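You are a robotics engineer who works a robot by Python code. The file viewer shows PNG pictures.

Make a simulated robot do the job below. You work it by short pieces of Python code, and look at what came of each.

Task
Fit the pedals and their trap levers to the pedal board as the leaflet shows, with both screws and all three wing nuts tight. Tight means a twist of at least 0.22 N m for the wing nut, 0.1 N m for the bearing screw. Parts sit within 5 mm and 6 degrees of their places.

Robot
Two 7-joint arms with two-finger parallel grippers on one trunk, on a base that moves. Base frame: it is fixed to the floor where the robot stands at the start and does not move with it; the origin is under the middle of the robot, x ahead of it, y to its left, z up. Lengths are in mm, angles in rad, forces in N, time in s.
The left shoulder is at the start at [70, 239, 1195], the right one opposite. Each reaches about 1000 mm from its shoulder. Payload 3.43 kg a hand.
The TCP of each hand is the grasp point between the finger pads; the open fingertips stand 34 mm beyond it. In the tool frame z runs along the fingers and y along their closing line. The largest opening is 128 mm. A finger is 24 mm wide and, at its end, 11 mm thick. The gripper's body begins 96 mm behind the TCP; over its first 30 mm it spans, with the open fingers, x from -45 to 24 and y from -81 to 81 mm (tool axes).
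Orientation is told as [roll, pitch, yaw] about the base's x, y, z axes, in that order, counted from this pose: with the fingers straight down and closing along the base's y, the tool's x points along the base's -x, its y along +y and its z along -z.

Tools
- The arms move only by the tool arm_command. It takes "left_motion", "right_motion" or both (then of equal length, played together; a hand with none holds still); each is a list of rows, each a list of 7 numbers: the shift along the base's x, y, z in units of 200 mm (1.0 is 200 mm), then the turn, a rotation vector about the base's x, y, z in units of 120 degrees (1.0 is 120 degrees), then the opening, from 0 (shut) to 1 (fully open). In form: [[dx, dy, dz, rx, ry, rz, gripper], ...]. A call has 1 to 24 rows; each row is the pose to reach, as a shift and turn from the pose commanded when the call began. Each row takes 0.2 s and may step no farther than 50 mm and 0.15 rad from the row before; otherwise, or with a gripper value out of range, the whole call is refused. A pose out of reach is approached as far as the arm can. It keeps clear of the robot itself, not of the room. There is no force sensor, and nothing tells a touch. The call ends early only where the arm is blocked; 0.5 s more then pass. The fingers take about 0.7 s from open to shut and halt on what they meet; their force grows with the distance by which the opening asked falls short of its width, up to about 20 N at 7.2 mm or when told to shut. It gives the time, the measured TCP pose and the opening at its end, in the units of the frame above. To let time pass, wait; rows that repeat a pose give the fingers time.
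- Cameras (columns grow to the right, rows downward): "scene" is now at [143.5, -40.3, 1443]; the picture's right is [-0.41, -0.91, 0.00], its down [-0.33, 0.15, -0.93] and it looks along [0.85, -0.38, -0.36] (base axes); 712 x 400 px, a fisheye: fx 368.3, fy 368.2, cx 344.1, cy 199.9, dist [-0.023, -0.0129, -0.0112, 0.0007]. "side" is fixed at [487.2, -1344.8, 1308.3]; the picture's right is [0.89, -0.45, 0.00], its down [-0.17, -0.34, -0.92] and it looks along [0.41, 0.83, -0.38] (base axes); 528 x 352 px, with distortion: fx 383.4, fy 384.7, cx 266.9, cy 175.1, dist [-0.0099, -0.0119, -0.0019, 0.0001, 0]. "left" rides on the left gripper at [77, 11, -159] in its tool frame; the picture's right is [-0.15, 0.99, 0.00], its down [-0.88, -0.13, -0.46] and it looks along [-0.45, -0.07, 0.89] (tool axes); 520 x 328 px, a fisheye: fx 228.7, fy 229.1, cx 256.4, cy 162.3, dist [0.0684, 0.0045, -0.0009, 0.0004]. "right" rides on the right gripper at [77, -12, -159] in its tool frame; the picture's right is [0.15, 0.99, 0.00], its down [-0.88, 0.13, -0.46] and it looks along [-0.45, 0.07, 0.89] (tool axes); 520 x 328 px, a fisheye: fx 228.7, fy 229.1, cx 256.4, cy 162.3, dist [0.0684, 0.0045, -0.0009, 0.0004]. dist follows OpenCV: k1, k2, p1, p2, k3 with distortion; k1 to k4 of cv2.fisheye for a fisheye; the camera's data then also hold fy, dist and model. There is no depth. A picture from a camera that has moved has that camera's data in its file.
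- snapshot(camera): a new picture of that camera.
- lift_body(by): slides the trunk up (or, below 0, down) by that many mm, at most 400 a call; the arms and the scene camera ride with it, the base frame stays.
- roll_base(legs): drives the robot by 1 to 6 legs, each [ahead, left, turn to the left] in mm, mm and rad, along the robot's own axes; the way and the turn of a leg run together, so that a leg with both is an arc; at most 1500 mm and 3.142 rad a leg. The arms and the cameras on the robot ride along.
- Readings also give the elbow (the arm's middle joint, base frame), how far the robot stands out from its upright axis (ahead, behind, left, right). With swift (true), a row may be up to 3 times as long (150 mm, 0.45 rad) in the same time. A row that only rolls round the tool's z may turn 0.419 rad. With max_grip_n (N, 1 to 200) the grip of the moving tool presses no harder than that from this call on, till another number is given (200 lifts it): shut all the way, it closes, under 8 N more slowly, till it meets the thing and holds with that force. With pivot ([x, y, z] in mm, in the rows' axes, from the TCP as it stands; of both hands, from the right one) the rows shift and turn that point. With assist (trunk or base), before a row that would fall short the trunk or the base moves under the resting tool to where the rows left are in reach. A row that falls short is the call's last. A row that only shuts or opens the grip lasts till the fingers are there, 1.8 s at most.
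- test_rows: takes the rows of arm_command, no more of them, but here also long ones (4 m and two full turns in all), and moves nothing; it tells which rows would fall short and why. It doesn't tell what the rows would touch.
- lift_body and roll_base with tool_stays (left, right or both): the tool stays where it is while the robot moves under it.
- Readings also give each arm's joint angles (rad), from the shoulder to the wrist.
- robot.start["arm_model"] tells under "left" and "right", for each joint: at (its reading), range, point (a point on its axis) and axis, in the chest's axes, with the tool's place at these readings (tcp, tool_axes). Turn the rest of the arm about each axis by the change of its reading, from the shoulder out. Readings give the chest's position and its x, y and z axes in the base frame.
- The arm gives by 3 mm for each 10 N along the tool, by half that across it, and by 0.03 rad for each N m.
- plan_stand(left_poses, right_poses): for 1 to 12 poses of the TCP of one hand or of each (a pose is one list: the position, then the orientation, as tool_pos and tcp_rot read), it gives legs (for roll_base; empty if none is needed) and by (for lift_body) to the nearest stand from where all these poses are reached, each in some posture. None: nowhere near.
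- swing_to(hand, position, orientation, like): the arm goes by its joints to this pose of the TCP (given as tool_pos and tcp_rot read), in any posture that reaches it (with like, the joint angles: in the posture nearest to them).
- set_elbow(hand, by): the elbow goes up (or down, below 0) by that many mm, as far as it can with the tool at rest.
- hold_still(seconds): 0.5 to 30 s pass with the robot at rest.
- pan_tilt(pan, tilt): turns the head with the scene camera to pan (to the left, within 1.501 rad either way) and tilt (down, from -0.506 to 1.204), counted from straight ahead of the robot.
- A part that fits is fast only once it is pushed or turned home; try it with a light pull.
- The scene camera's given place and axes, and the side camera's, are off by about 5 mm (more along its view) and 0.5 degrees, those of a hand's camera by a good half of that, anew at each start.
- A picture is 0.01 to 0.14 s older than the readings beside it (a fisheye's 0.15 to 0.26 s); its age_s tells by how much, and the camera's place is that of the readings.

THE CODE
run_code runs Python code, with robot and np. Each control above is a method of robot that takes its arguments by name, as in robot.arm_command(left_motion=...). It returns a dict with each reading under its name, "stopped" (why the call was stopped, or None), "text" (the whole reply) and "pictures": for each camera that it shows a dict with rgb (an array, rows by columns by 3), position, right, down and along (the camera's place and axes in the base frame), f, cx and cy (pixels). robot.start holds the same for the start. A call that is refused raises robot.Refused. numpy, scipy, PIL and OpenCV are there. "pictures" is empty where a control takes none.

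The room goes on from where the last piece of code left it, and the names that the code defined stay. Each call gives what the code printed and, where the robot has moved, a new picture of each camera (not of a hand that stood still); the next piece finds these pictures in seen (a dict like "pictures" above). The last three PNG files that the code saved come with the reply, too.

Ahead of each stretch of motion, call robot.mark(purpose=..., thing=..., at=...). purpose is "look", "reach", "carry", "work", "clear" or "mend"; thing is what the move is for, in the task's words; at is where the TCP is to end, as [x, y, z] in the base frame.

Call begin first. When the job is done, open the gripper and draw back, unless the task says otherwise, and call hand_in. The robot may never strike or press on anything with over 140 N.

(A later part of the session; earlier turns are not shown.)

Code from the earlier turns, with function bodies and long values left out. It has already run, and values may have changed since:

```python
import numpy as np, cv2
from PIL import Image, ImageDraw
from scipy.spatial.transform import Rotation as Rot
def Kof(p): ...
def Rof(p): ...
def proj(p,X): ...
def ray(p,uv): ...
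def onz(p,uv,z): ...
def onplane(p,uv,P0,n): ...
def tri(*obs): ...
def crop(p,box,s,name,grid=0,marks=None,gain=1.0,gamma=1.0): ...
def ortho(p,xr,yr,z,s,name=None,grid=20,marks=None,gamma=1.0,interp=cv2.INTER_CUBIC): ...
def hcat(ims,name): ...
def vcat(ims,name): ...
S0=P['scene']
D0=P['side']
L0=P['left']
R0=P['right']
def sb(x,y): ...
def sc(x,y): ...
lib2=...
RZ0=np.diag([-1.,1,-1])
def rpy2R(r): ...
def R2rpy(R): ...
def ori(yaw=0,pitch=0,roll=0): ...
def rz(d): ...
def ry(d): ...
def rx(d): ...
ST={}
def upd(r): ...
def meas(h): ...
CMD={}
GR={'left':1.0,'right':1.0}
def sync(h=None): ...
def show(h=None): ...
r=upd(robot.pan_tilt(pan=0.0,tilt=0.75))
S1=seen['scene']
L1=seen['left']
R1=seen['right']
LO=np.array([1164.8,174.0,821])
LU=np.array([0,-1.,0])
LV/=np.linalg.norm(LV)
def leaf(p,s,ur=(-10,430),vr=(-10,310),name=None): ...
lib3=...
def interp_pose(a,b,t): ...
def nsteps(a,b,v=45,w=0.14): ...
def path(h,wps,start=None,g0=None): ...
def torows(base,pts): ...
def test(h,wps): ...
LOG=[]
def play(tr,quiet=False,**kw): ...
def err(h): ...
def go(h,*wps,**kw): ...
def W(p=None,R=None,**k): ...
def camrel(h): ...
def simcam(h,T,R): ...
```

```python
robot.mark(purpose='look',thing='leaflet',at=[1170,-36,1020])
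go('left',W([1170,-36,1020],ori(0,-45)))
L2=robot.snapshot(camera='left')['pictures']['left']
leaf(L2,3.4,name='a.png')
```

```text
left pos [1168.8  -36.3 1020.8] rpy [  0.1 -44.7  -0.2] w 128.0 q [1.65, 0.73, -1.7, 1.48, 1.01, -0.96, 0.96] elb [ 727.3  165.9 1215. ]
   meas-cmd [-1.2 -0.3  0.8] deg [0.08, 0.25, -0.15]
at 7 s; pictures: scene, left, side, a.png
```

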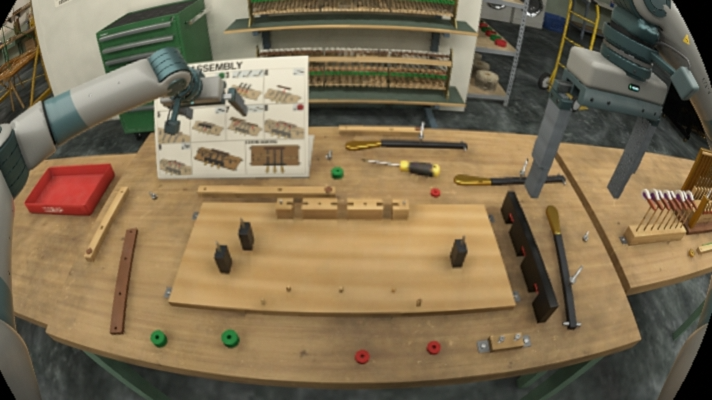

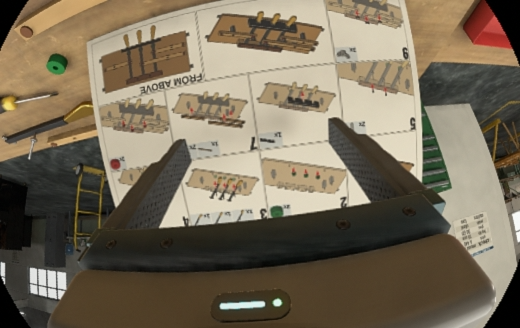

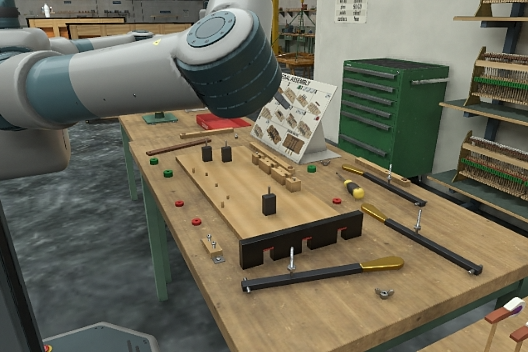

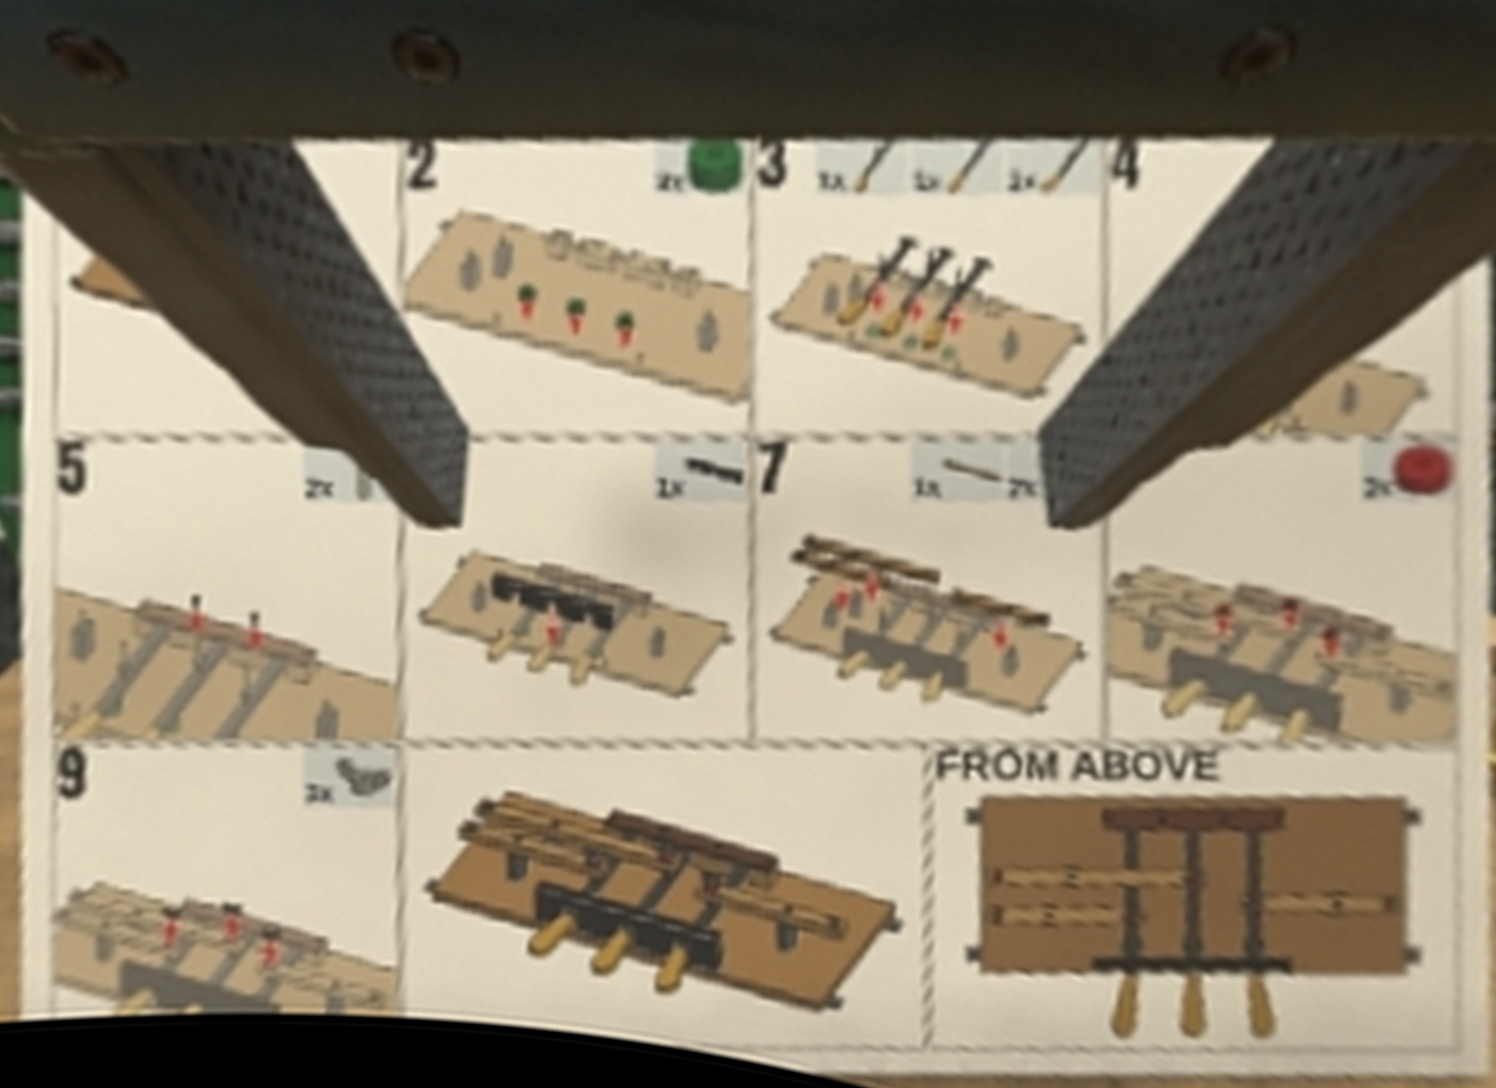

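```python
leaf(L2,8,(250,420),(0,100),name='a.png')
leaf(L2,8,(100,265),(0,100),name='b.png')
hcat([leaf(L2,6,(200,310),(90,270)),leaf(L2,6,(0,200),(90,200))],'c.png')
```

```text
at 7 s; pictures: a.png, b.png, c.png
```

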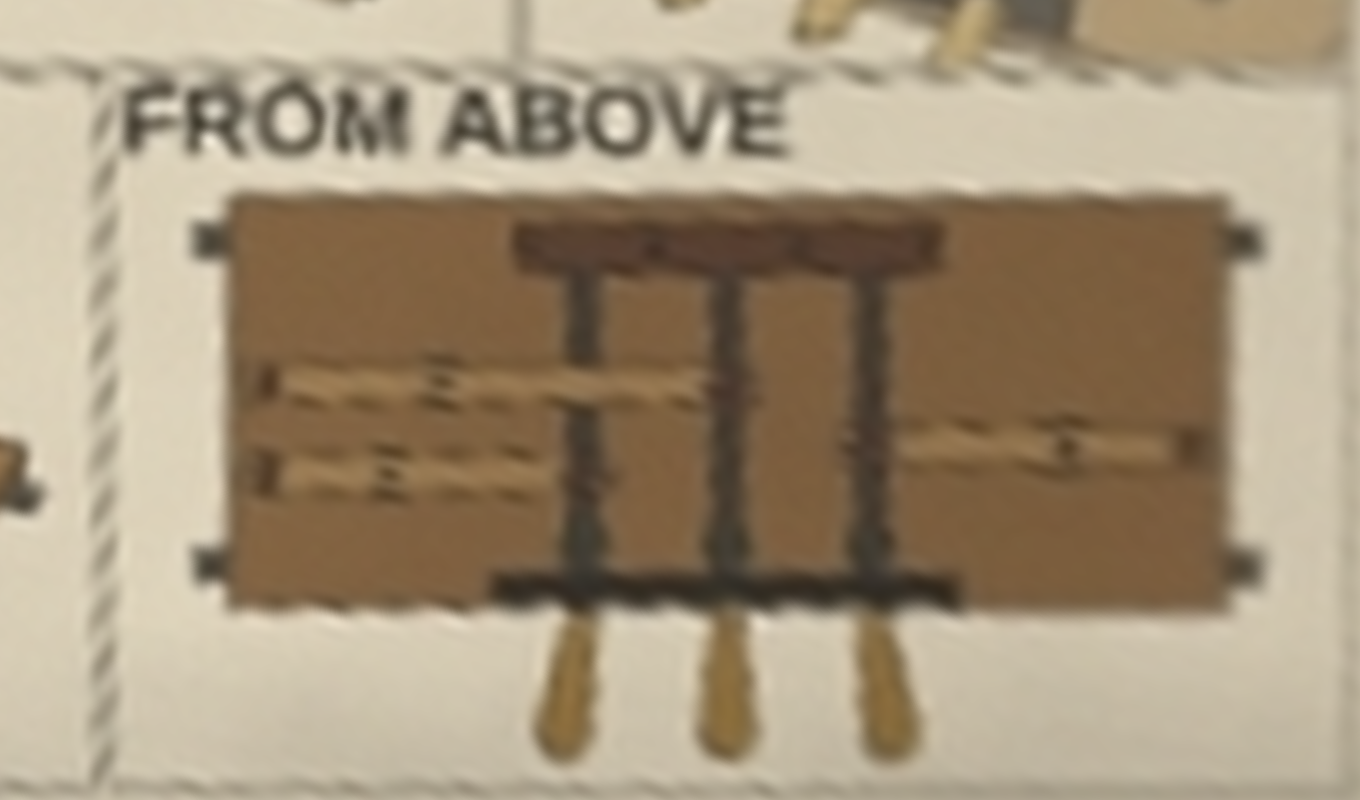

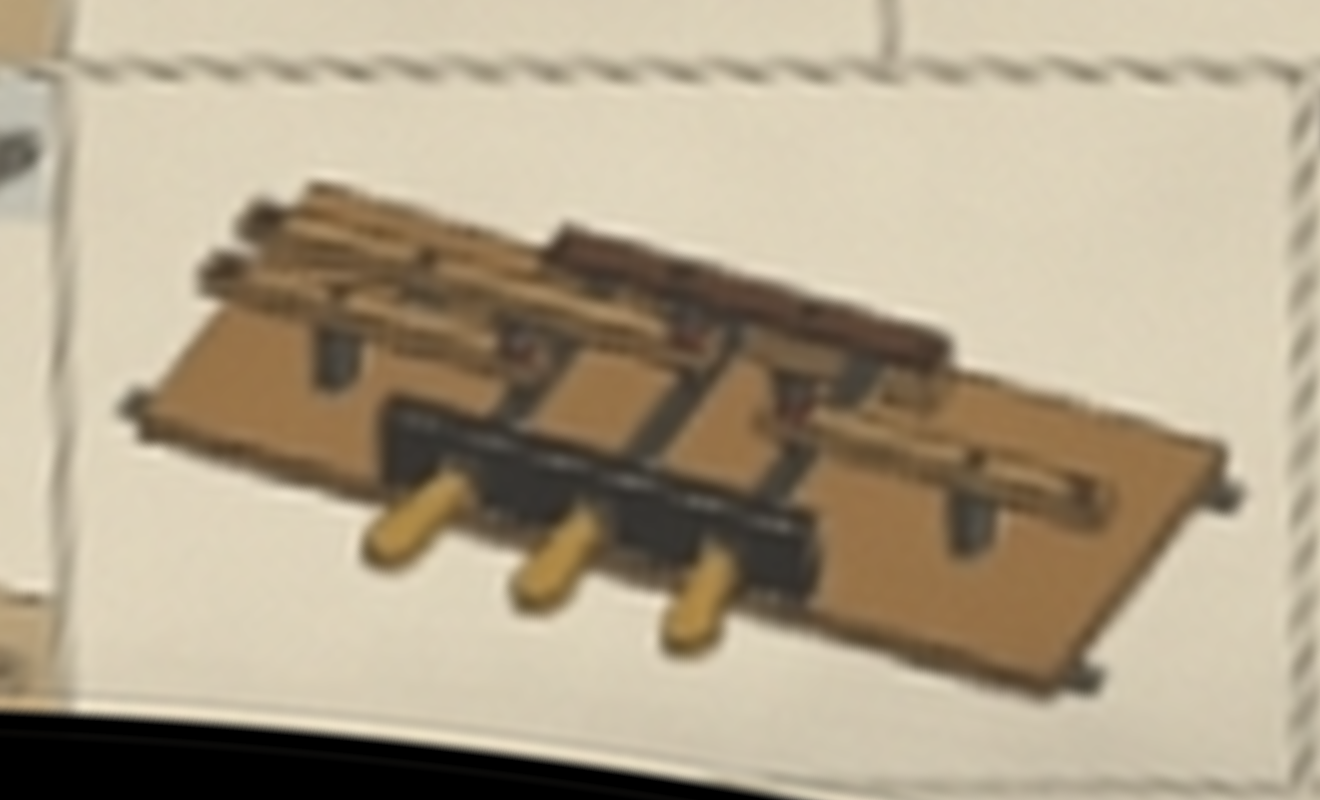

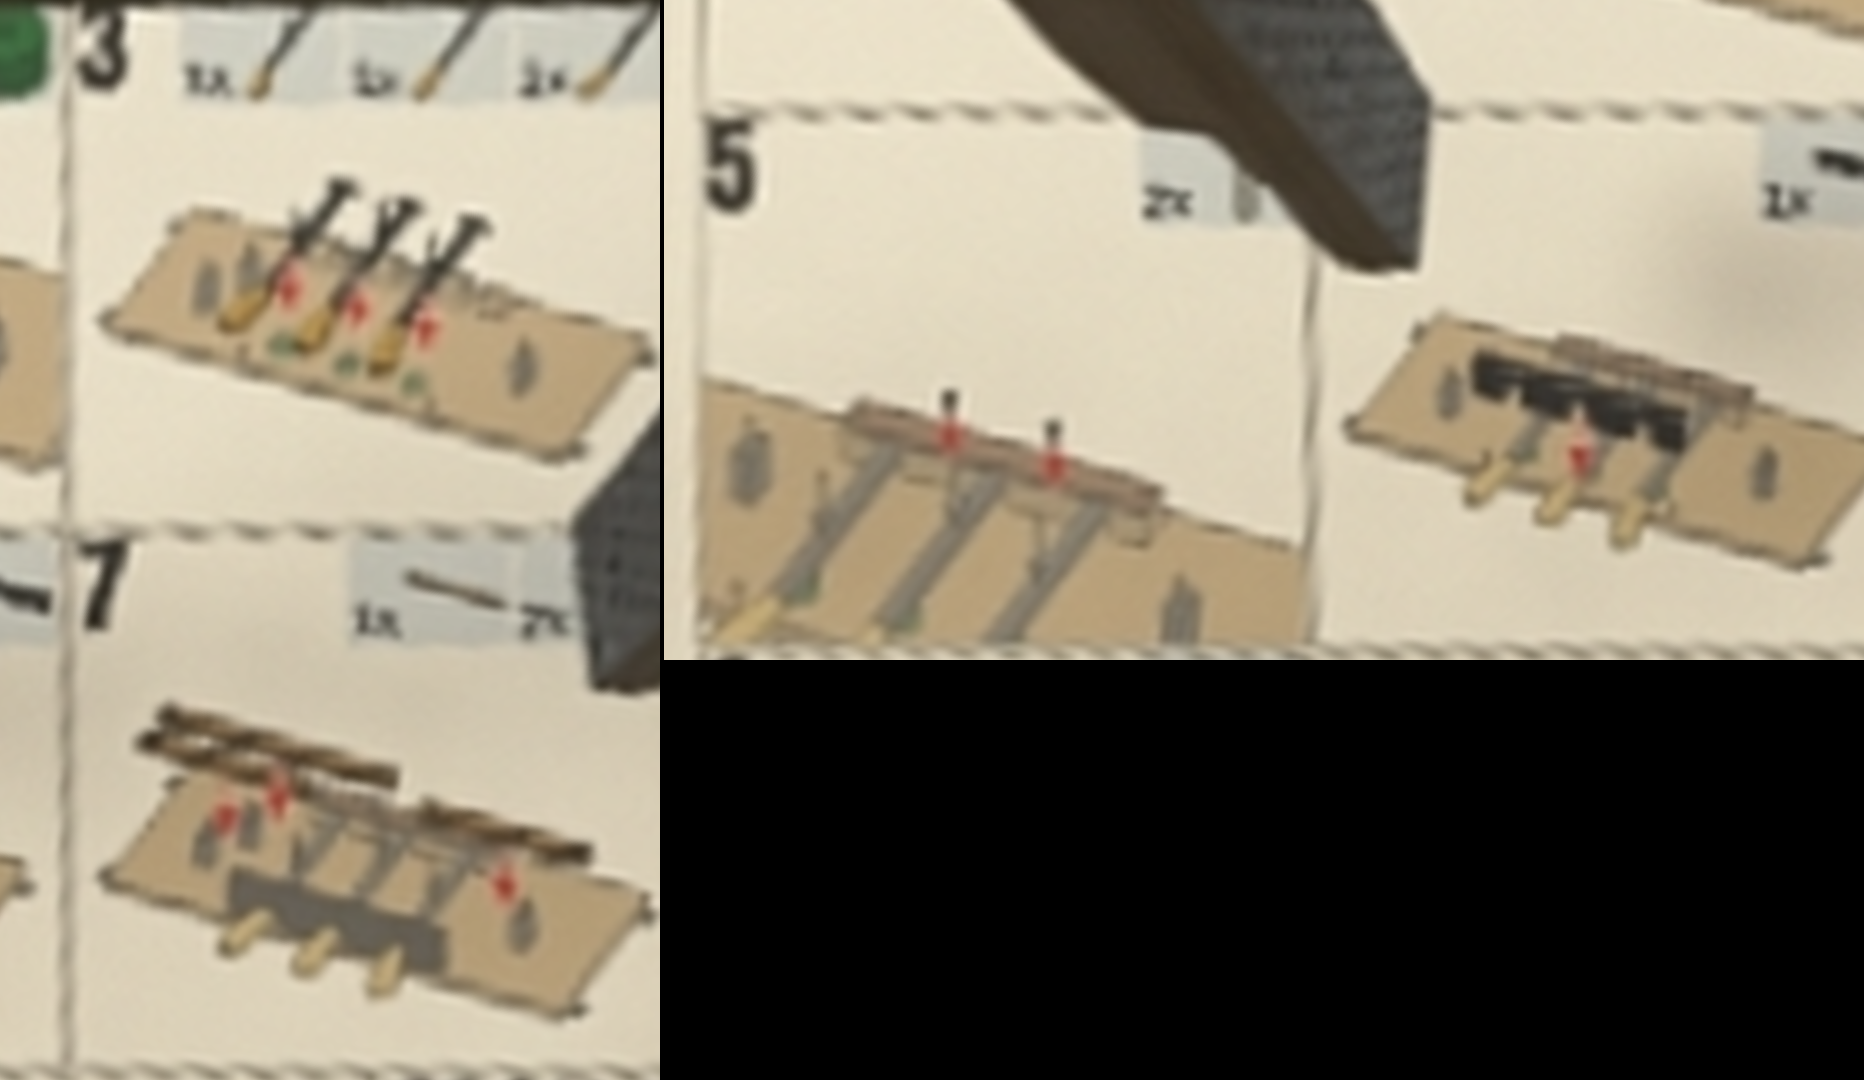

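```python
D2=seen['side']; S2=seen['scene']
for uv in [(70,165),(50,176),(68,130),(3,210),(20,280),(42,350),(155,342),(105,322)]:
    print(uv,[onplane(D2,uv,[0,y,0],[0,1,0]) for y in (-450,-337,-230)])
crop(L1,(0,0,520,230),3,'a.png',grid=20)
crop(R1,(80,0,520,240),3.5,'b.png',grid=20)
crop(S1,(70,110,660,400),2.8,'c.png',grid=20)
```

```text
(70, 165) [array([ 451.4, -450. , 1006. ]), array([ 446.9, -337. ,  967.8]), array([ 442.6, -230. ,  931.7])]
(50, 176) [array([ 408.5, -450. ,  987.8]), array([ 398.5, -337. ,  947.3]), array([ 389.1, -230. ,  909. ])]
(68, 130) [array([ 461.5, -450. , 1083.9]), array([ 458.2, -337. , 1055.5]), array([ 455.1, -230. , 1028.7])]
(3, 210) [array([ 306.8, -450. ,  928.4]), array([ 284.1, -337. ,  880.4]), array([ 262.5, -230. ,  834.9])]
(20, 280) [array([ 299.1, -450. ,  749. ]), array([ 275.4, -337. ,  678.4]), array([ 252.9, -230. ,  611.5])]
(42, 350) [array([ 299.3, -450. ,  532.3]), array([ 275.5, -337. ,  434.2]), array([ 253.1, -230. ,  341.4])]
(155, 342) [array([ 571.7, -450. ,  435.8]), array([ 582.4, -337. ,  325.7]), array([ 592.5, -230. ,  221.3])]
(105, 322) [array([ 454.5, -450. ,  560. ]), array([ 450.3, -337. ,  465.5]), array([ 446.4, -230. ,  376.1])]
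at 7 s; pictures: a.png, b.png, c.png
```

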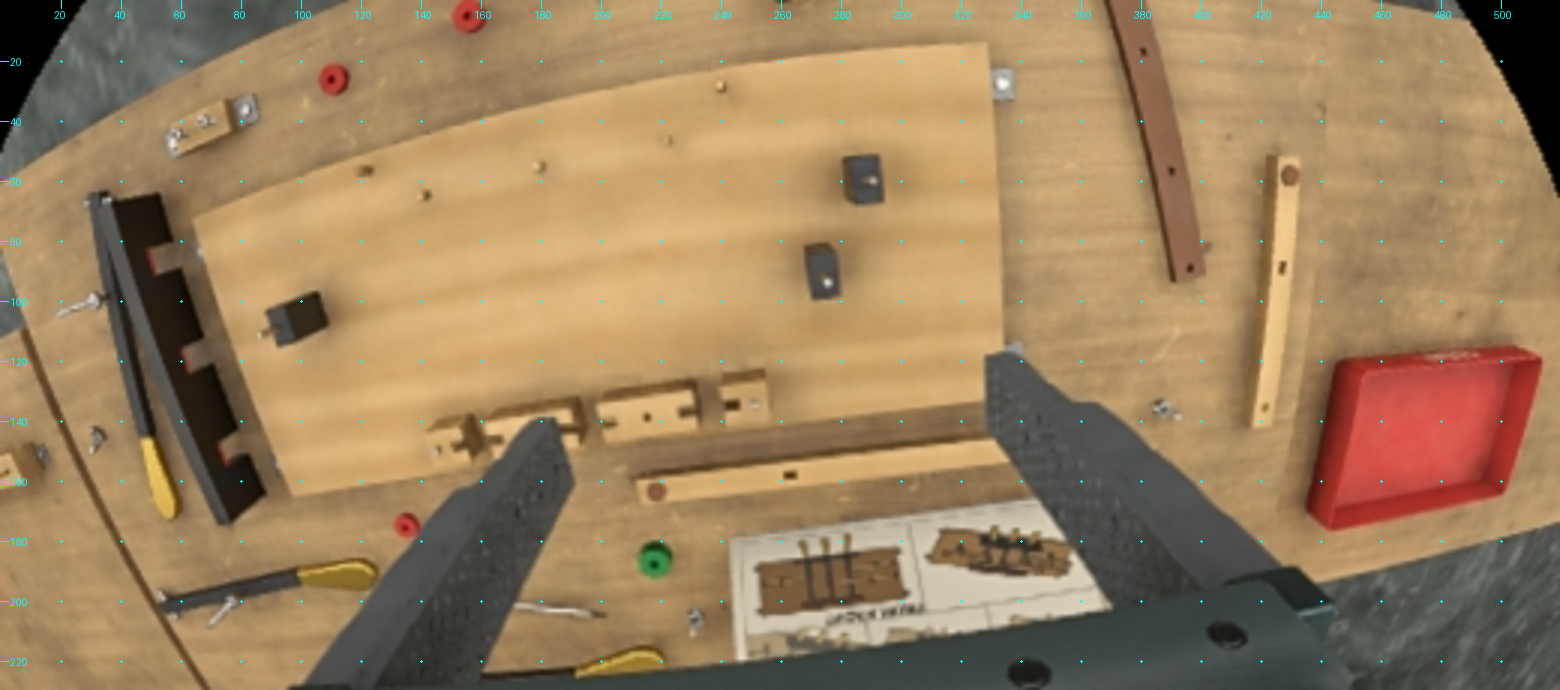

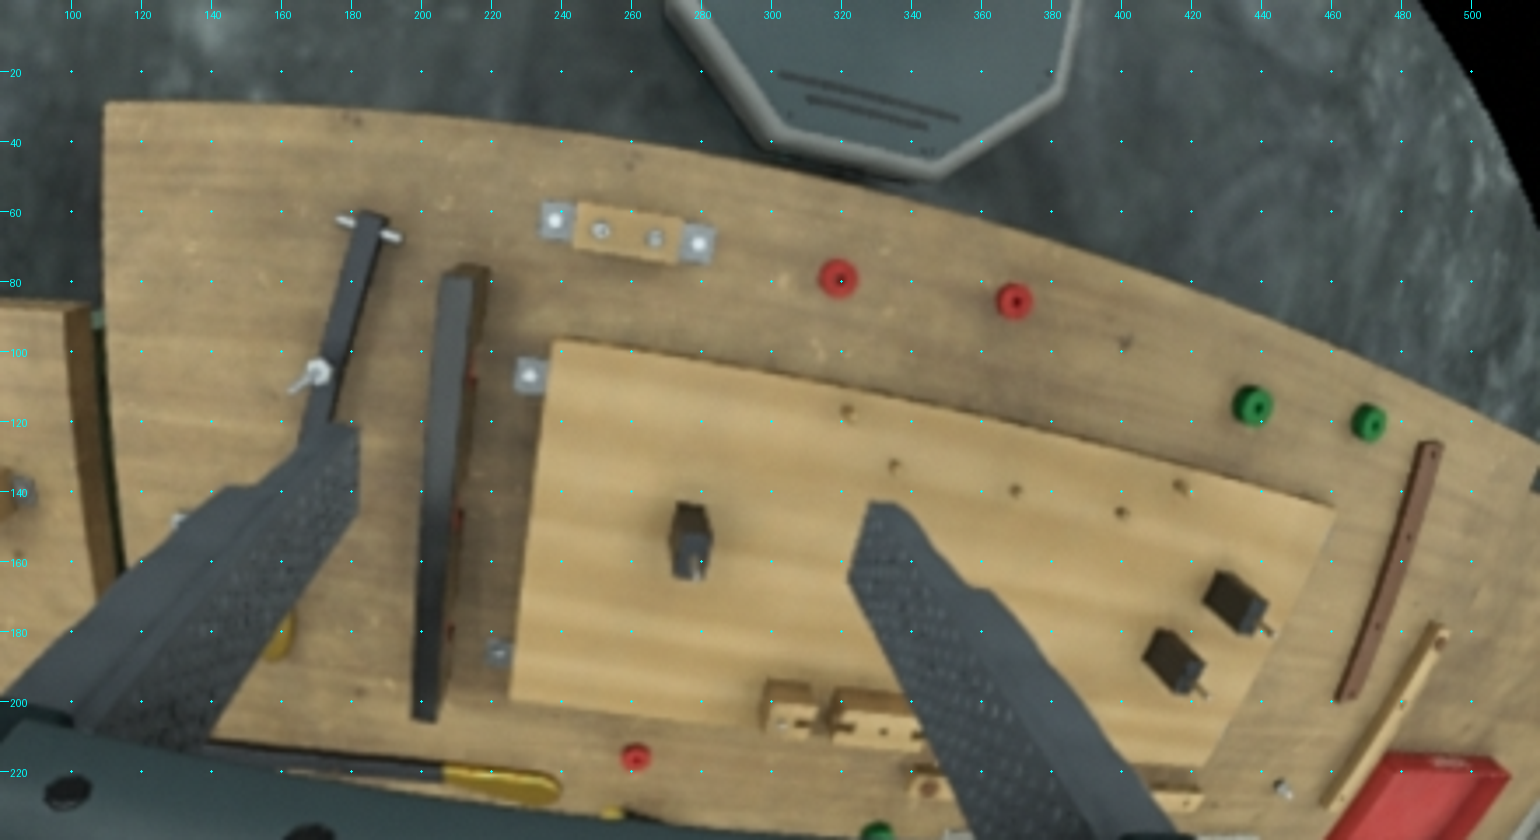

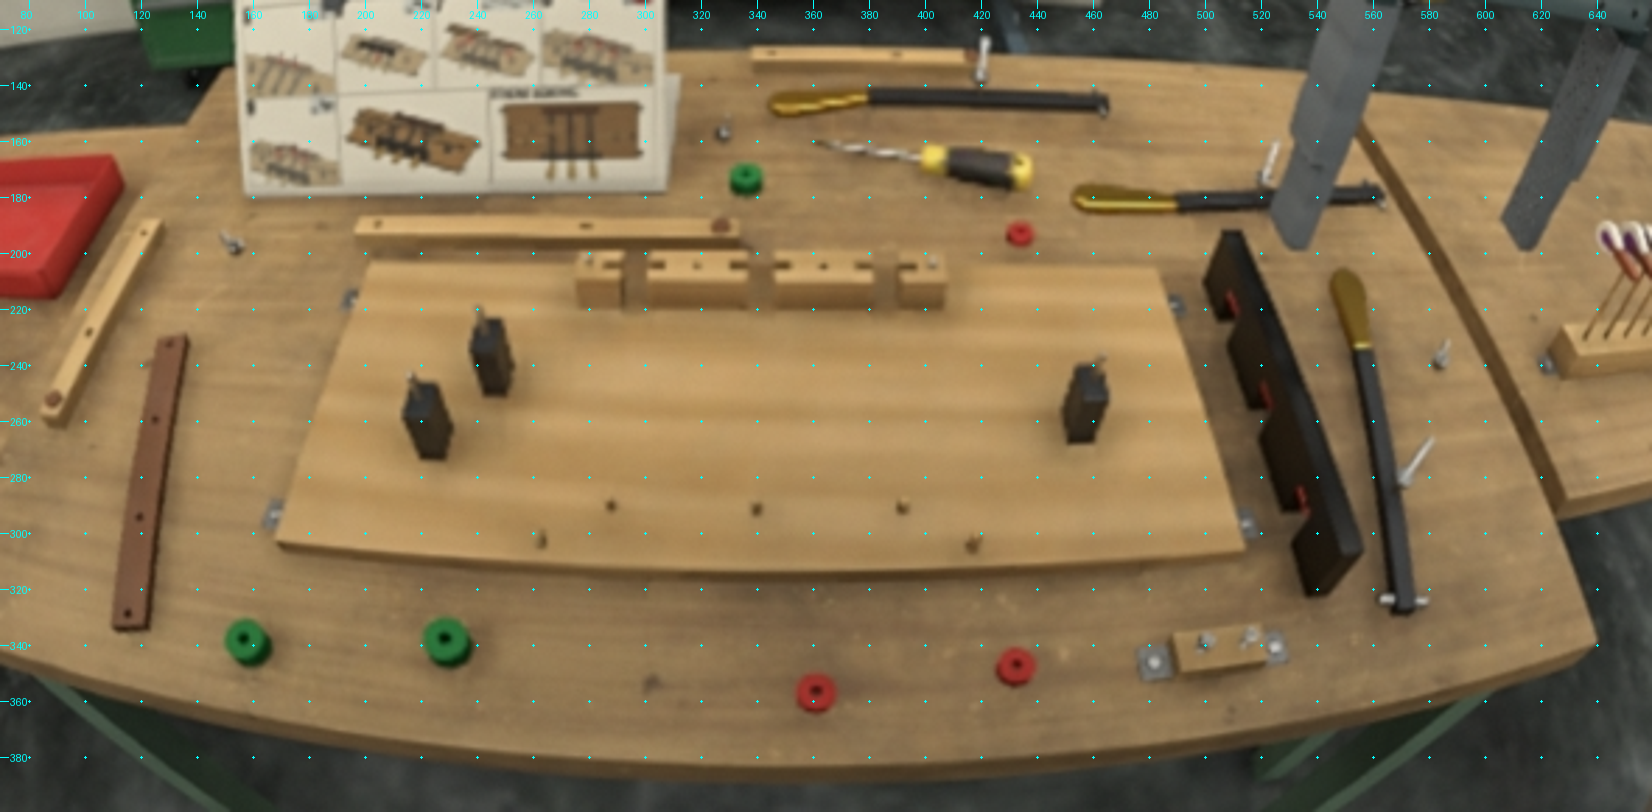

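```python
def toolcam(h):
    t,Q=camrel(h); p=dict(robot.start['pictures'][h]); p.update(position=t,right=Q[:,0],down=Q[:,1],along=Q[:,2]); return p
ims=[]
for h,pics in (('left',[L0,L1]),('right',[R0,R1])):
    c=toolcam(h); row=[]
    for pp in pics:
        for sg in (-1,1):
            m=proj(c,[[12,64*sg,34],[-12,64*sg,34],[12,75*sg,34],[12,64*sg,0],[-12,64*sg,0]])
            u,v=m[0].astype(int); 
            row.append(crop(pp,(u-22,v-12,u+22,v+48),9,None,grid=10,marks=m,gamma=0.7))
    ims.append(hcat(row,'t.png'))
vcat(ims,'a.png')
import os; os.remove('t.png')
```

```text
at 7 s; pictures: a.png
```

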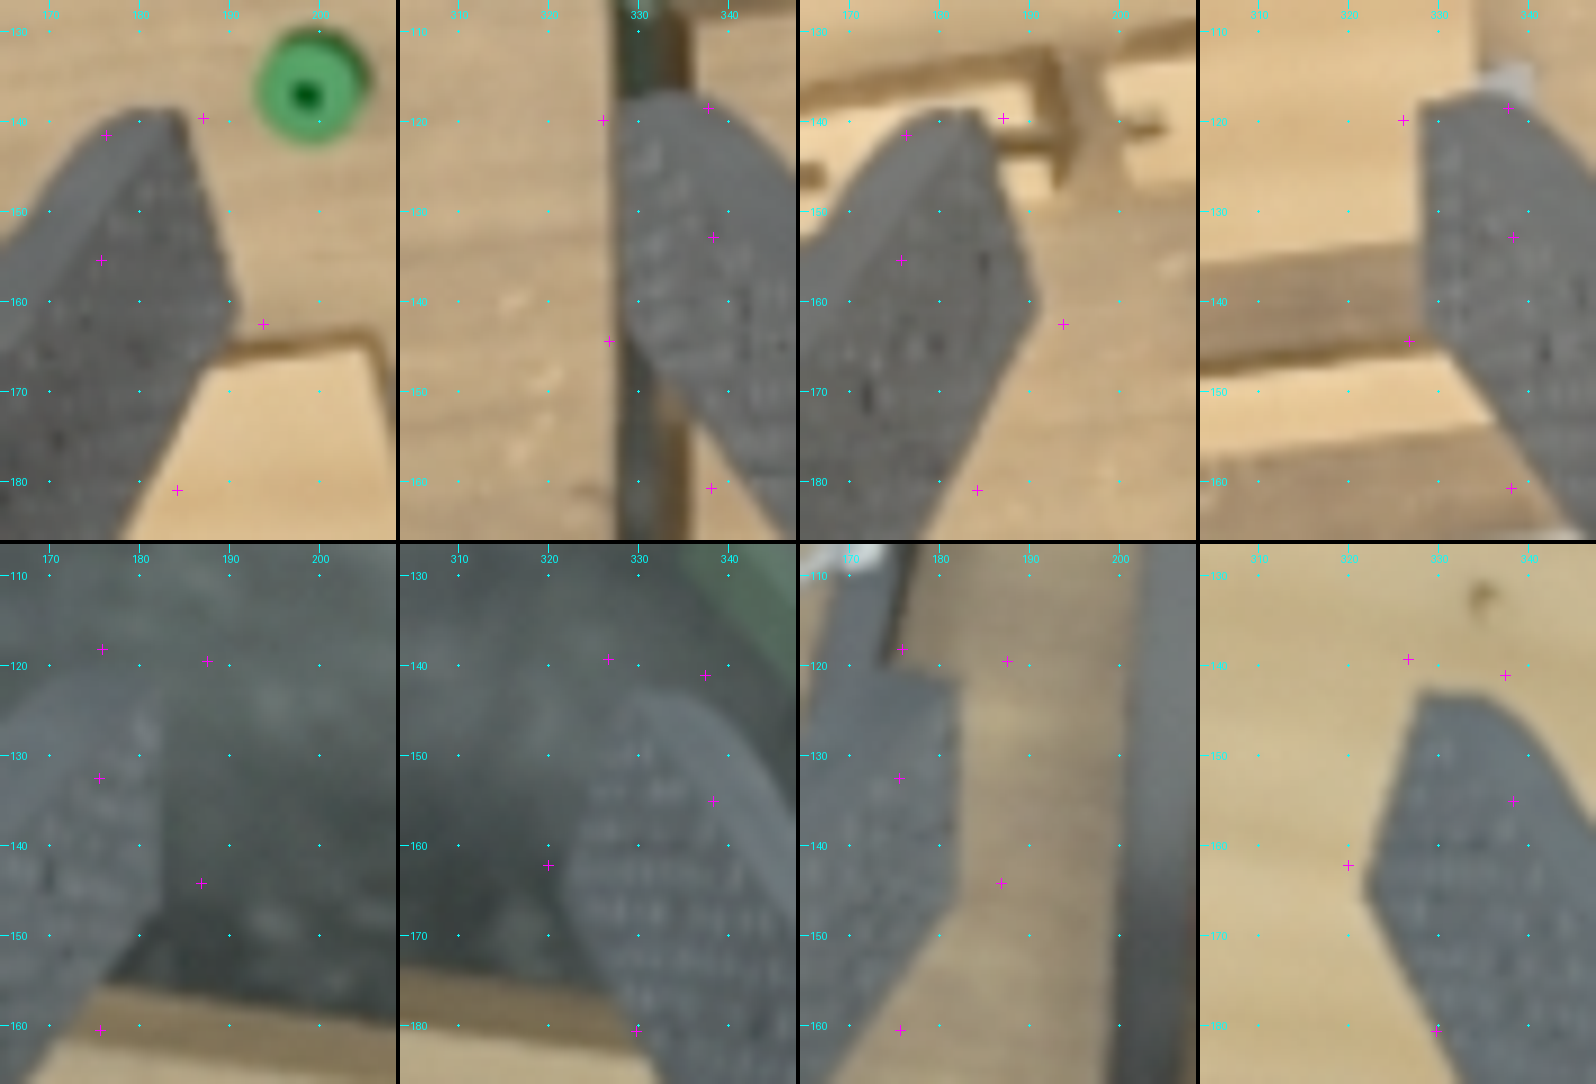

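```python
lib4=r'''
from scipy.optimize import least_squares
from scipy import ndimage as ndi
def patch(p,X,half,s=4):
    n=int(2*half*s)+1; o=(np.arange(n)-(n-1)/2)/s
    Y,Xx=np.meshgrid(X[1]-o,X[0]-o)
    uv=proj(p,np.stack([Xx,Y,np.full_like(Xx,X[2])],-1).reshape(-1,3)).reshape(n,n,2).astype(np.float32)
    return cv2.remap(p['rgb'].astype(np.float32),uv[...,0],uv[...,1],cv2.INTER_CUBIC)
def disc(p,X,r,Rr,search=6,sign=-1,s=4):
    """dark (sign -1) disc of radius r in a ring out to Rr, in the level plane through X"""
    X=np.array(X,float); half=np.ceil(Rr)+search
    P=patch(p,X,half,s); g=P.sum(2)
    m=int(2*np.ceil(Rr)*s)+1; o=(np.arange(m)-(m-1)/2)/s; d=np.hypot(*np.meshgrid(o,o))
    mmpx=np.linalg.norm(X-p['position'])/p['f']
    T=ndi.gaussian_filter((d<r).astype(np.float32),0.7*mmpx*s)*sign; M=(d<=Rr).astype(np.float32)
    T=(T-(T*M).sum()/M.sum())*M
    num=cv2.matchTemplate(g,T.astype(np.float32),cv2.TM_CCORR)
    g0=g-g.mean(); s1=cv2.matchTemplate(g0,M,cv2.TM_CCORR); s2=cv2.matchTemplate(g0*g0,M,cv2.TM_CCORR)
    ncc=num/np.sqrt(np.maximum(s2-s1*s1/M.sum(),1e-3)*(T*T).sum())
    sc=ncc*np.sqrt(np.maximum(num,0))
    i,j=np.unravel_index(np.argmax(sc),sc.shape); c=(sc.shape[0]-1)/2
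    if i in(0,sc.shape[0]-1) or j in(0,sc.shape[1]-1): return X,0.0
    def sub(a,b,cc): return 0.5*(a-cc)/(a-2*b+cc) if a-2*b+cc<0 else 0
    ii=i+sub(ncc[i-1,j],ncc[i,j],ncc[i+1,j]) if ncc[i,j]>=max(ncc[i-1,j],ncc[i+1,j]) else i
    jj=j+sub(ncc[i,j-1],ncc[i,j],ncc[i,j+1]) if ncc[i,j]>=max(ncc[i,j-1],ncc[i,j+1]) else j
    return np.array([X[0]-(ii-c)/s,X[1]-(jj-c)/s,X[2]]),float(ncc[i,j])
MOUNT={k:np.zeros(6) for k in('left','right','scene','side')}
def corr(p,m):
    R=Rof(p); q=dict(p); R2=R@Rot.from_rotvec(m[3:]).as_matrix()
    q.update(position=np.asarray(p['position'])+R@m[:3],right=R2[:,0],down=R2[:,1],along=R2[:,2]); return q
PICS={}; DP={}; OBS={}; PTS={}; ZG={}
def addpic(name,cam,p): PICS[name]=(cam,p); return cal(name)
def cal(name):
    cam,p=PICS[name]; return corr(corr(p,MOUNT[cam]),DP.get(name,np.zeros(6)))
def snap(name,cam):
    return addpic(name,cam,robot.snapshot(camera=cam)['pictures'][cam])
FING={'left':[(1,-1,128,(184.7,138.6)),(-1,-1,128,(191.4,161.0)),(1,1,128,(327.8,118.0)),(-1,1,128,(328.3,142.7))],
      'right':[(1,-1,128,(182.8,122.1)),(-1,-1,128,(182.4,146.3)),(1,1,128,(328.0,142.9)),(-1,1,128,(321.8,164.6))]}
FP=np.array([12,0,34.])
def toolcam(h,c=True):
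    t,Q=camrel(h); p=dict(robot.start['pictures'][h]); p.update(position=t,right=Q[:,0],down=Q[:,1],along=Q[:,2])
    return corr(p,MOUNT[h]) if c else p
def ba(verbose=True):
    global FP
    from scipy.sparse import lil_matrix
    cams=list(MOUNT); pics=[n for n in PICS if any(k[0]==n for k in OBS)]; pts=[k for k in PTS if any(o[1]==k for o in OBS)]
    x0=np.concatenate([MOUNT[c] for c in cams]+[DP.get(n,np.zeros(6)) for n in pics]+[PTS[k] for k in pts]+[FP])
    a=24; b=a+6*len(pics); pi={k:i for i,k in enumerate(pts)}
    by={n:[(pi[k[1]],v) for k,v in OBS.items() if k[0]==n] for n in pics}
    idx={n:np.array([i for i,v in by[n]]) for n in pics}; uv={n:np.array([v[:2] for i,v in by[n]]) for n in pics}; sg={n:np.array([v[2] for i,v in by[n]]) for n in pics}
    tc={h:toolcam(h,False) for h in FING}
    groups={}
    for k,g in ZG.items():
        if k in pi: groups.setdefault(g,[]).append(pi[k])
    def f(x,split=False):
        M=x[:a].reshape(-1,6); D=x[a:b].reshape(-1,6); X=x[b:-3].reshape(-1,3); fp=x[-3:]; out=[]; det={}
        for i,n in enumerate(pics):
            cam,p=PICS[n]; q=corr(corr(p,M[cams.index(cam)]),D[i])
            e=proj(q,X[idx[n]])-uv[n]; det[n]=e; e=e/sg[n][:,None]
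            e=e/np.sqrt(np.sqrt(1+(e*e).sum(1,keepdims=True)/4)); out.append(e.ravel())
            out.append(D[i]/(np.array([.25]*3+[.001]*3)*(1e-2 if cam=='side' else 2 if cam=='scene' else 1)))
        for i,c in enumerate(cams): out.append(M[i]/(np.array([2.5]*3+[.004]*3)*(1 if c in FING else 1.8)))
        for h in FING:
            q=corr(tc[h],M[cams.index(h)]); e=np.array([proj(q,[sx*fp[0],sy*(w/2+fp[1]),fp[2]])-np.array(o) for sx,sy,w,o in FING[h]]); det[h]=e; out.append(e.ravel()/0.4)
        out.append((fp-[12,0,34])/[1,1,0.7])
        for g,ii in groups.items(): out.append((X[ii,2]-X[ii,2].mean())/0.15)
        return det if split else np.concatenate(out)
    s=least_squares(f,x0,x_scale='jac',max_nfev=15,method='lm' if False else 'trf'); x=s.x
    for i,c in enumerate(cams): MOUNT[c]=x[6*i:6*i+6]
    for i,n in enumerate(pics): DP[n]=x[a+6*i:a+6*i+6]
    for i,k in enumerate(pts): PTS[k]=x[b+3*i:b+3*i+3]
    FP=x[-3:]
    C=np.sqrt(np.diag(np.linalg.pinv(s.jac.T@s.jac,rcond=1e-14)))
    if verbose:
        for i,c in enumerate(cams): print(c,MOUNT[c][:3],np.round(np.degrees(MOUNT[c][3:]),2).tolist(),'+-',C[6*i:6*i+3],np.round(np.degrees(C[6*i+3:6*i+6]),2).tolist())
        print('finger',FP,'cost',round(s.cost,1),'n',len(s.fun))
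        det=f(x,True); print({n:round(float(np.sqrt((e*e).mean())),2) for n,e in det.items()})
        for n in pics:
            for (i,v),e in zip(by[n],det[n]):
                if np.linalg.norm(e)>3*v[2]: print('  off',n,pts[i],e)
    return {k:C[b+3*i:b+3*i+3] for i,k in enumerate(pts)}
FEAT={}
def visible(name,X):
    cam,p=PICS[name]; q=cal(name); u,v=proj(q,X); H,Wd=p['rgb'].shape[:2]
    if not(6<u<Wd-6 and 6<v<H-6): return False
    if cam in FING and (v>225 or np.hypot(u-256,v-162)>265): return False
    d=np.asarray(X)-q['position']; return -d[2]/np.linalg.norm(d)>0.35
def detect(names,keys=None,search=6,thr=0.75,out='det.png'):
    rows=[]
    for n in names:
        q=cal(n); row=[]
        for k in (keys or FEAT):
            if not visible(n,PTS[k]): continue
            r,Rr=FEAT[k][:2]; X,c=disc(q,PTS[k],r,Rr,search,FEAT[k][2] if len(FEAT[k])>2 else -1)
            ok=c>thr
            if ok: OBS[(n,k)]=(*proj(q,X),0.3)
            else: OBS.pop((n,k),None)
            im=Image.fromarray(np.clip(patch(q,X,13,3),0,255).astype(np.uint8)); D=ImageDraw.Draw(im)
            D.text((1,0),n+' '+k,fill='cyan'); D.text((1,67),'%.2f'%c,fill='cyan' if ok else 'red'); D.point([(39,39),(38,39),(40,39),(39,38),(39,40)],fill='magenta'); row.append(im)
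        rows+=row
    if rows and out:
        nc=18; o=Image.new('RGB',(nc*81,81*int(np.ceil(len(rows)/nc))))
        for i,im in enumerate(rows): o.paste(im,(81*(i%nc),81*(i//nc)))
        o.save(out)
def feat(k,X,r,Rr,g=None,sign=-1):
    PTS[k]=np.array(X,float); FEAT[k]=(r,Rr,sign)
    if g: ZG[k]=g
'''
open('lib4.py','w').write(lib4); exec(lib4)
for n,c,p in [('L0','left',L0),('L1','left',L1),('R0','right',R0),('R1','right',R1),('S0','scene',S0),('S1','scene',S1),('S2','scene',S2),('D0','side',D0),('L2','left',L2)]: addpic(n,c,p)
def l1(x,y): return (x/3-.5,y/3-.5)
def r1(x,y): return (80+x/3.5-.5,y/3.5-.5)
def s1(x,y): return (70+x/2.8-.5,110+y/2.8-.5)
init={'g1':[(S1,s1(244,638)),(R1,r1(1374,425)),(D0,sb(119,349))],'g2':[(S1,s1(445,638)),(R1,r1(1259,407)),(D0,sb(168,392))],'g3':[(S1,s1(746,173)),(L1,l1(654,562))],
'r1':[(S1,s1(816,690)),(R1,r1(1017,301)),(L1,l1(467,16))],'r2':[(S1,s1(1017,664)),(R1,r1(840,278)),(L1,l1(332,80))],'r3':[(S1,s1(1021,231)),(R1,r1(636,758)),(L1,l1(405,526))],
'cap0':[(S1,s1(128,613)),(R1,r1(1434,453))],'cap1':[(S1,s1(140,517)),(L1,l1(1143,51))],'cap2':[(S1,s1(155,420)),(L1,l1(1172,171))],'cap3':[(S1,s1(170,344)),(L1,l1(1190,269))],
'la_pad':[(S1,s1(53,399)),(L1,l1(1290,175))],'la_mid':[(S1,s1(89,332)),(L1,l1(1282,268))],'la_end':[(S1,s1(144,232)),(L1,l1(1265,407))],
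'lb_pad':[(S1,s1(721,224)),(L1,l1(656,491))],'lb_mid':[(S1,s1(586,226)),(L1,l1(790,475))],
'hL':[(S1,s1(698,266)),(L1,l1(647,417))],'hR':[(S1,s1(823,266)),(R1,r1(884,731))],'knot':[(S1,s1(652,684)),(R1,r1(1125,342))]}
size={'g':(3.5,11),'r':(3.2,9),'c':(3,10),'h':(2.5,8),'k':(4,12)}
for k,o in init.items():
    X,e=tri(*o); print(k,X,e)
    sz=size.get(k[0]) or ((8,10.5) if 'pad' in k else (3.7,9))
    feat(k,X,*sz,g={'g':'g','r':'r','c':'cap','h':'blk'}.get(k[0]) or (None if k=='knot' else 'pad' if 'pad' in k else 'lev'))
detect(['L0','L1','R0','R1','S0','S1','S2','D0','L2'],search=8,thr=0.7)
```

```text
g1 [703.7  10.6 828. ] [0.5 0.8 0.5]
g2 [ 721.2 -132.1  828.5] [0.6 1.  0.6]
g3 [1151.1 -315.4  850.9] [0.1 0.1]
r1 [ 694.4 -366.9  832.6] [2.3 1.3 1.2]
r2 [ 706.8 -489.9  831.1] [2.2 1.3 1.1]
r3 [1098.8 -555.6  830.2] [2.2 1.6 1.4]
cap0 [705.7 108.9 831.9] [0.1 0. ]
cap1 [781.1 119.4 840.9] [0.6 0.6]
cap2 [872.3 143.5 838.4] [0.7 0.7]
cap3 [951.3 162.  839.4] [0.7 0.8]
la_pad [874.7 252.2 850. ] [0.9 0.9]
la_mid [952.3 251.1 848.2] [0.8 0.9]
la_end [1076.1  246.4  852.6] [0.8 0.8]
lb_pad [1081.  -296.8  854.7] [0.3 0.3]
lb_mid [1084.3 -185.8  850.1] [0.5 0.5]
hL [1007.8 -283.6  878.6] [0.6 0.5]
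hR [1025.1 -376.3  861.3] [0.1 0.1]
knot [ 704.1 -264.7  815.6] [0.4 0.3]
at 7 s; pictures: det.png
```

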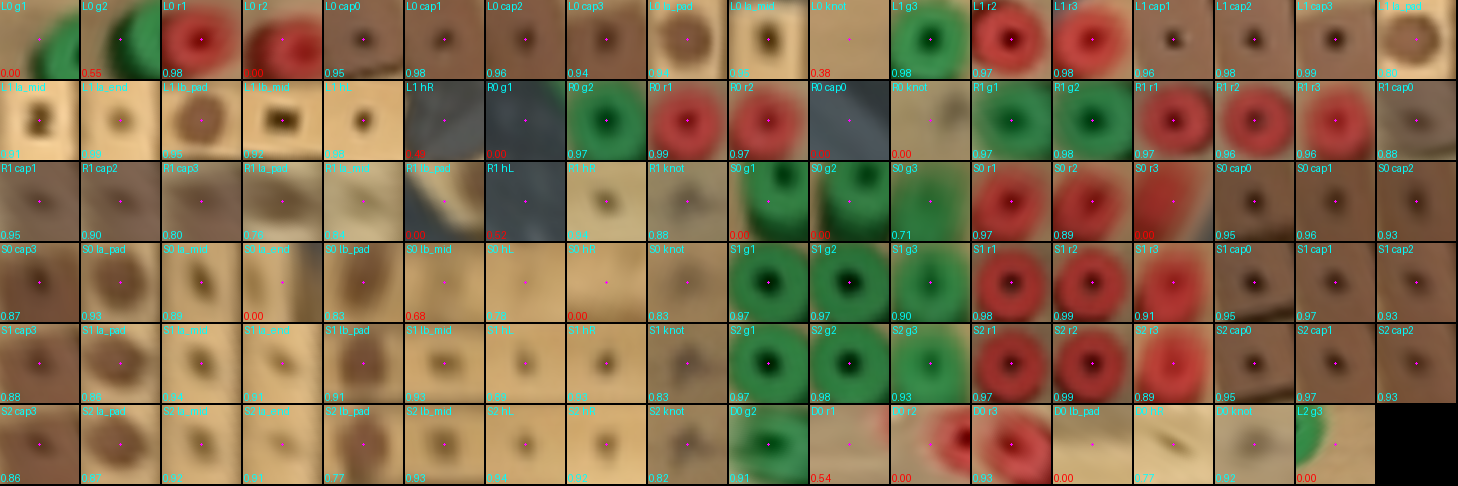

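```python
for k in [('S0','hL'),('S0','g3'),('R1','la_pad')]: OBS.pop(k,None)
C=ba()
detect(['L0','L1','R0','R1','S0','S1','S2','D0','L2'],search=4,thr=0.8)
C=ba()
for k in C: print(k,PTS[k],C[k])
```

```text
left [-0.4  1.2  0.7] [-0.11, 0.21, -0.0] +- [0.5 0.6 1.4] [0.12, 0.11, 0.08]
right [ 0.9 -2.8  3.4] [-0.07, 0.14, -0.19] +- [0.4 0.5 1.4] [0.11, 0.09, 0.07]
scene [ 4.4 -0.7 -1.5] [-0.13, -0.02, -0.21] +- [1.3 1.6 1.5] [0.12, 0.11, 0.1]
side [-0.5 -0.8 -1.6] [0.14, -0.17, 0.07] +- [3.8 3.9 2.8] [0.2, 0.18, 0.15]
finger [11.7  1.7 33.7] cost 21.9 n 276
{'L0': 0.14, 'L1': 0.11, 'R0': 0.13, 'R1': 0.11, 'S0': 0.11, 'S1': 0.08, 'S2': 0.13, 'D0': 0.08, 'left': 0.19, 'right': 0.31}
left [-0.6  1.2  0.9] [-0.1, 0.28, -0.01] +- [0.4 0.6 1.4] [0.12, 0.1, 0.07]
right [ 0.8 -2.9  3.6] [-0.09, 0.16, -0.2] +- [0.4 0.5 1.4] [0.11, 0.09, 0.07]
scene [ 4.7 -0.9 -1.6] [-0.14, -0.06, -0.22] +- [1.2 1.5 1.4] [0.12, 0.11, 0.1]
side [-1.6 -0.9 -2.9] [0.13, -0.12, 0.13] +- [3.1 3.3 2.7] [0.17, 0.16, 0.13]
finger [11.7  1.6 33.7] cost 24.4 n 292
{'L0': 0.13, 'L1': 0.1, 'R0': 0.11, 'R1': 0.11, 'S0': 0.09, 'S1': 0.1, 'S2': 0.13, 'D0': 0.09, 'left': 0.19, 'right': 0.32}
g1 [697.7  -0.2 837.6] [1.  0.8 1.4]
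g2 [ 716.1 -140.6  837.6] [0.9 0.7 1.4]
g3 [1165.4 -319.1  837.6] [1.5 0.9 1.4]
r1 [ 694.4 -369.   829.9] [0.9 0.7 1.4]
r2 [ 707.  -492.1  829.9] [0.9 0.7 1.4]
r3 [1100.2 -555.2  829.9] [1.3 0.9 1.4]
cap0 [703.1 104.5 831.6] [1.  0.8 1.5]
cap1 [783.2 124.1 831.6] [1.1 0.8 1.5]
cap2 [875.1 147.1 831.6] [1.1 0.8 1.5]
cap3 [954.6 166.6 831.6] [1.2 0.9 1.5]
la_pad [878.7 259.4 839.5] [1.4 1.1 1.7]
la_mid [956.4 258.6 839.4] [1.3 1.  1.8]
la_end [1086.1  258.1  839.4] [1.6 1.2 1.8]
lb_pad [1092.8 -299.9  839.5] [1.3 0.8 1.7]
lb_mid [1093.6 -186.1  839.4] [1.4 0.8 1.8]
hL [1014.5 -285.5  870.6] [1.2 0.7 1.7]
hR [1014.7 -380.9  870.6] [1.3 0.8 1.7]
knot [ 701.  -270.2  821.5] [0.9 0.7 1.5]
at 7 s; pictures: det.png
```

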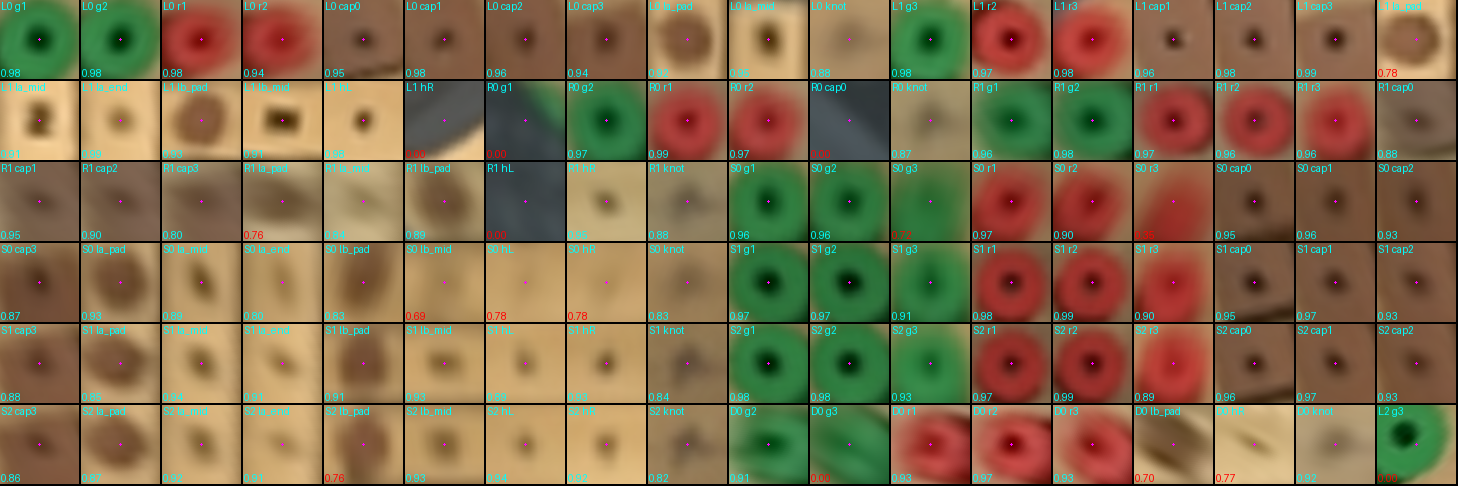

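```python
L3=robot.snapshot(camera='left'); print(L3['text']); L3=L3['pictures']['left']
print(L2['position'],L3['position'],L2['along']*1000,L3['along']*1000,L2['age_s'],L3['age_s'])
addpic('L3','left',L3)
for n in('L2','L3'):
    for k in('g3','lb_pad'):
        print(n,k,disc(cal(n),PTS[k],*FEAT[k][:2],10),proj(cal(n),PTS[k]))
detect(['L3'],search=9,thr=0.8)
C=ba()
for k in C: print(k,PTS[k],C[k])
```

```text
taken
[1002.7  -23.6 1077.6] [1002.7  -23.6 1077.6] [ 946.9  -68.1 -314.5] [ 946.9  -68.1 -314.5] 0.231 0.231
L2 g3 (array([1169.1, -315. ,  837.6]), 0.9715125560760498) [51.4 67. ]
L2 lb_pad (array([1095.6, -292.7,  839.5]), 0.6415567398071289) [22.3 30.5]
L3 g3 (array([1169.1, -315. ,  837.6]), 0.971432626247406) [51.4 67. ]
L3 lb_pad (array([1095.5, -292.7,  839.5]), 0.6408538222312927) [22.3 30.5]
left [-0.7  1.2 -0.3] [-0.15, 0.31, -0.08] +- [0.4 0.6 1.1] [0.11, 0.1, 0.07]
right [ 0.8 -3.   2.8] [-0.18, 0.15, -0.23] +- [0.4 0.5 1.1] [0.11, 0.09, 0.07]
scene [ 5.3 -0.8 -2.3] [-0.06, -0.12, -0.25] +- [1.2 1.5 1.2] [0.11, 0.1, 0.1]
side [-1.1 -1.9 -3.8] [0.11, -0.1, 0.08] +- [3.1 3.3 2.7] [0.17, 0.16, 0.13]
finger [11.7  1.8 33.4] cost 31.4 n 300
{'L0': 0.15, 'L1': 0.13, 'R0': 0.12, 'R1': 0.11, 'S0': 0.09, 'S1': 0.1, 'S2': 0.14, 'D0': 0.11, 'L3': 0.56, 'left': 0.21, 'right': 0.33}
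g1 [698.1   0.2 837.5] [1.  0.8 1.1]
g2 [ 716.7 -140.4  837.5] [0.9 0.7 1.1]
g3 [1168.4 -318.3  837.5] [1.3 0.9 1.1]
r1 [ 695.  -369.2  830.4] [0.9 0.7 1.2]
r2 [ 707.7 -492.3  830.4] [0.9 0.7 1.2]
r3 [1101.7 -555.1  830.4] [1.3 0.9 1.2]
cap0 [703.2 104.8 832.1] [1.  0.8 1.3]
cap1 [783.3 124.6 832.1] [1.1 0.7 1.3]
cap2 [875.4 147.7 832.1] [1.1 0.8 1.3]
cap3 [955.  167.5 832.1] [1.2 0.8 1.3]
la_pad [878.7 260.1 840.2] [1.4 1.  1.4]
la_mid [956.6 259.4 840.1] [1.3 1.  1.5]
la_end [1086.5  259.3  840.2] [1.6 1.2 1.5]
lb_pad [1093.9 -299.5  840.2] [1.3 0.8 1.4]
lb_mid [1094.5 -185.5  840.2] [1.4 0.8 1.5]
hL [1015.3 -285.1  871.5] [1.2 0.7 1.4]
hR [1015.5 -380.7  871.5] [1.3 0.8 1.4]
knot [ 701.6 -270.3  821.8] [0.9 0.7 1.2]
at 7 s; pictures: det.png
```

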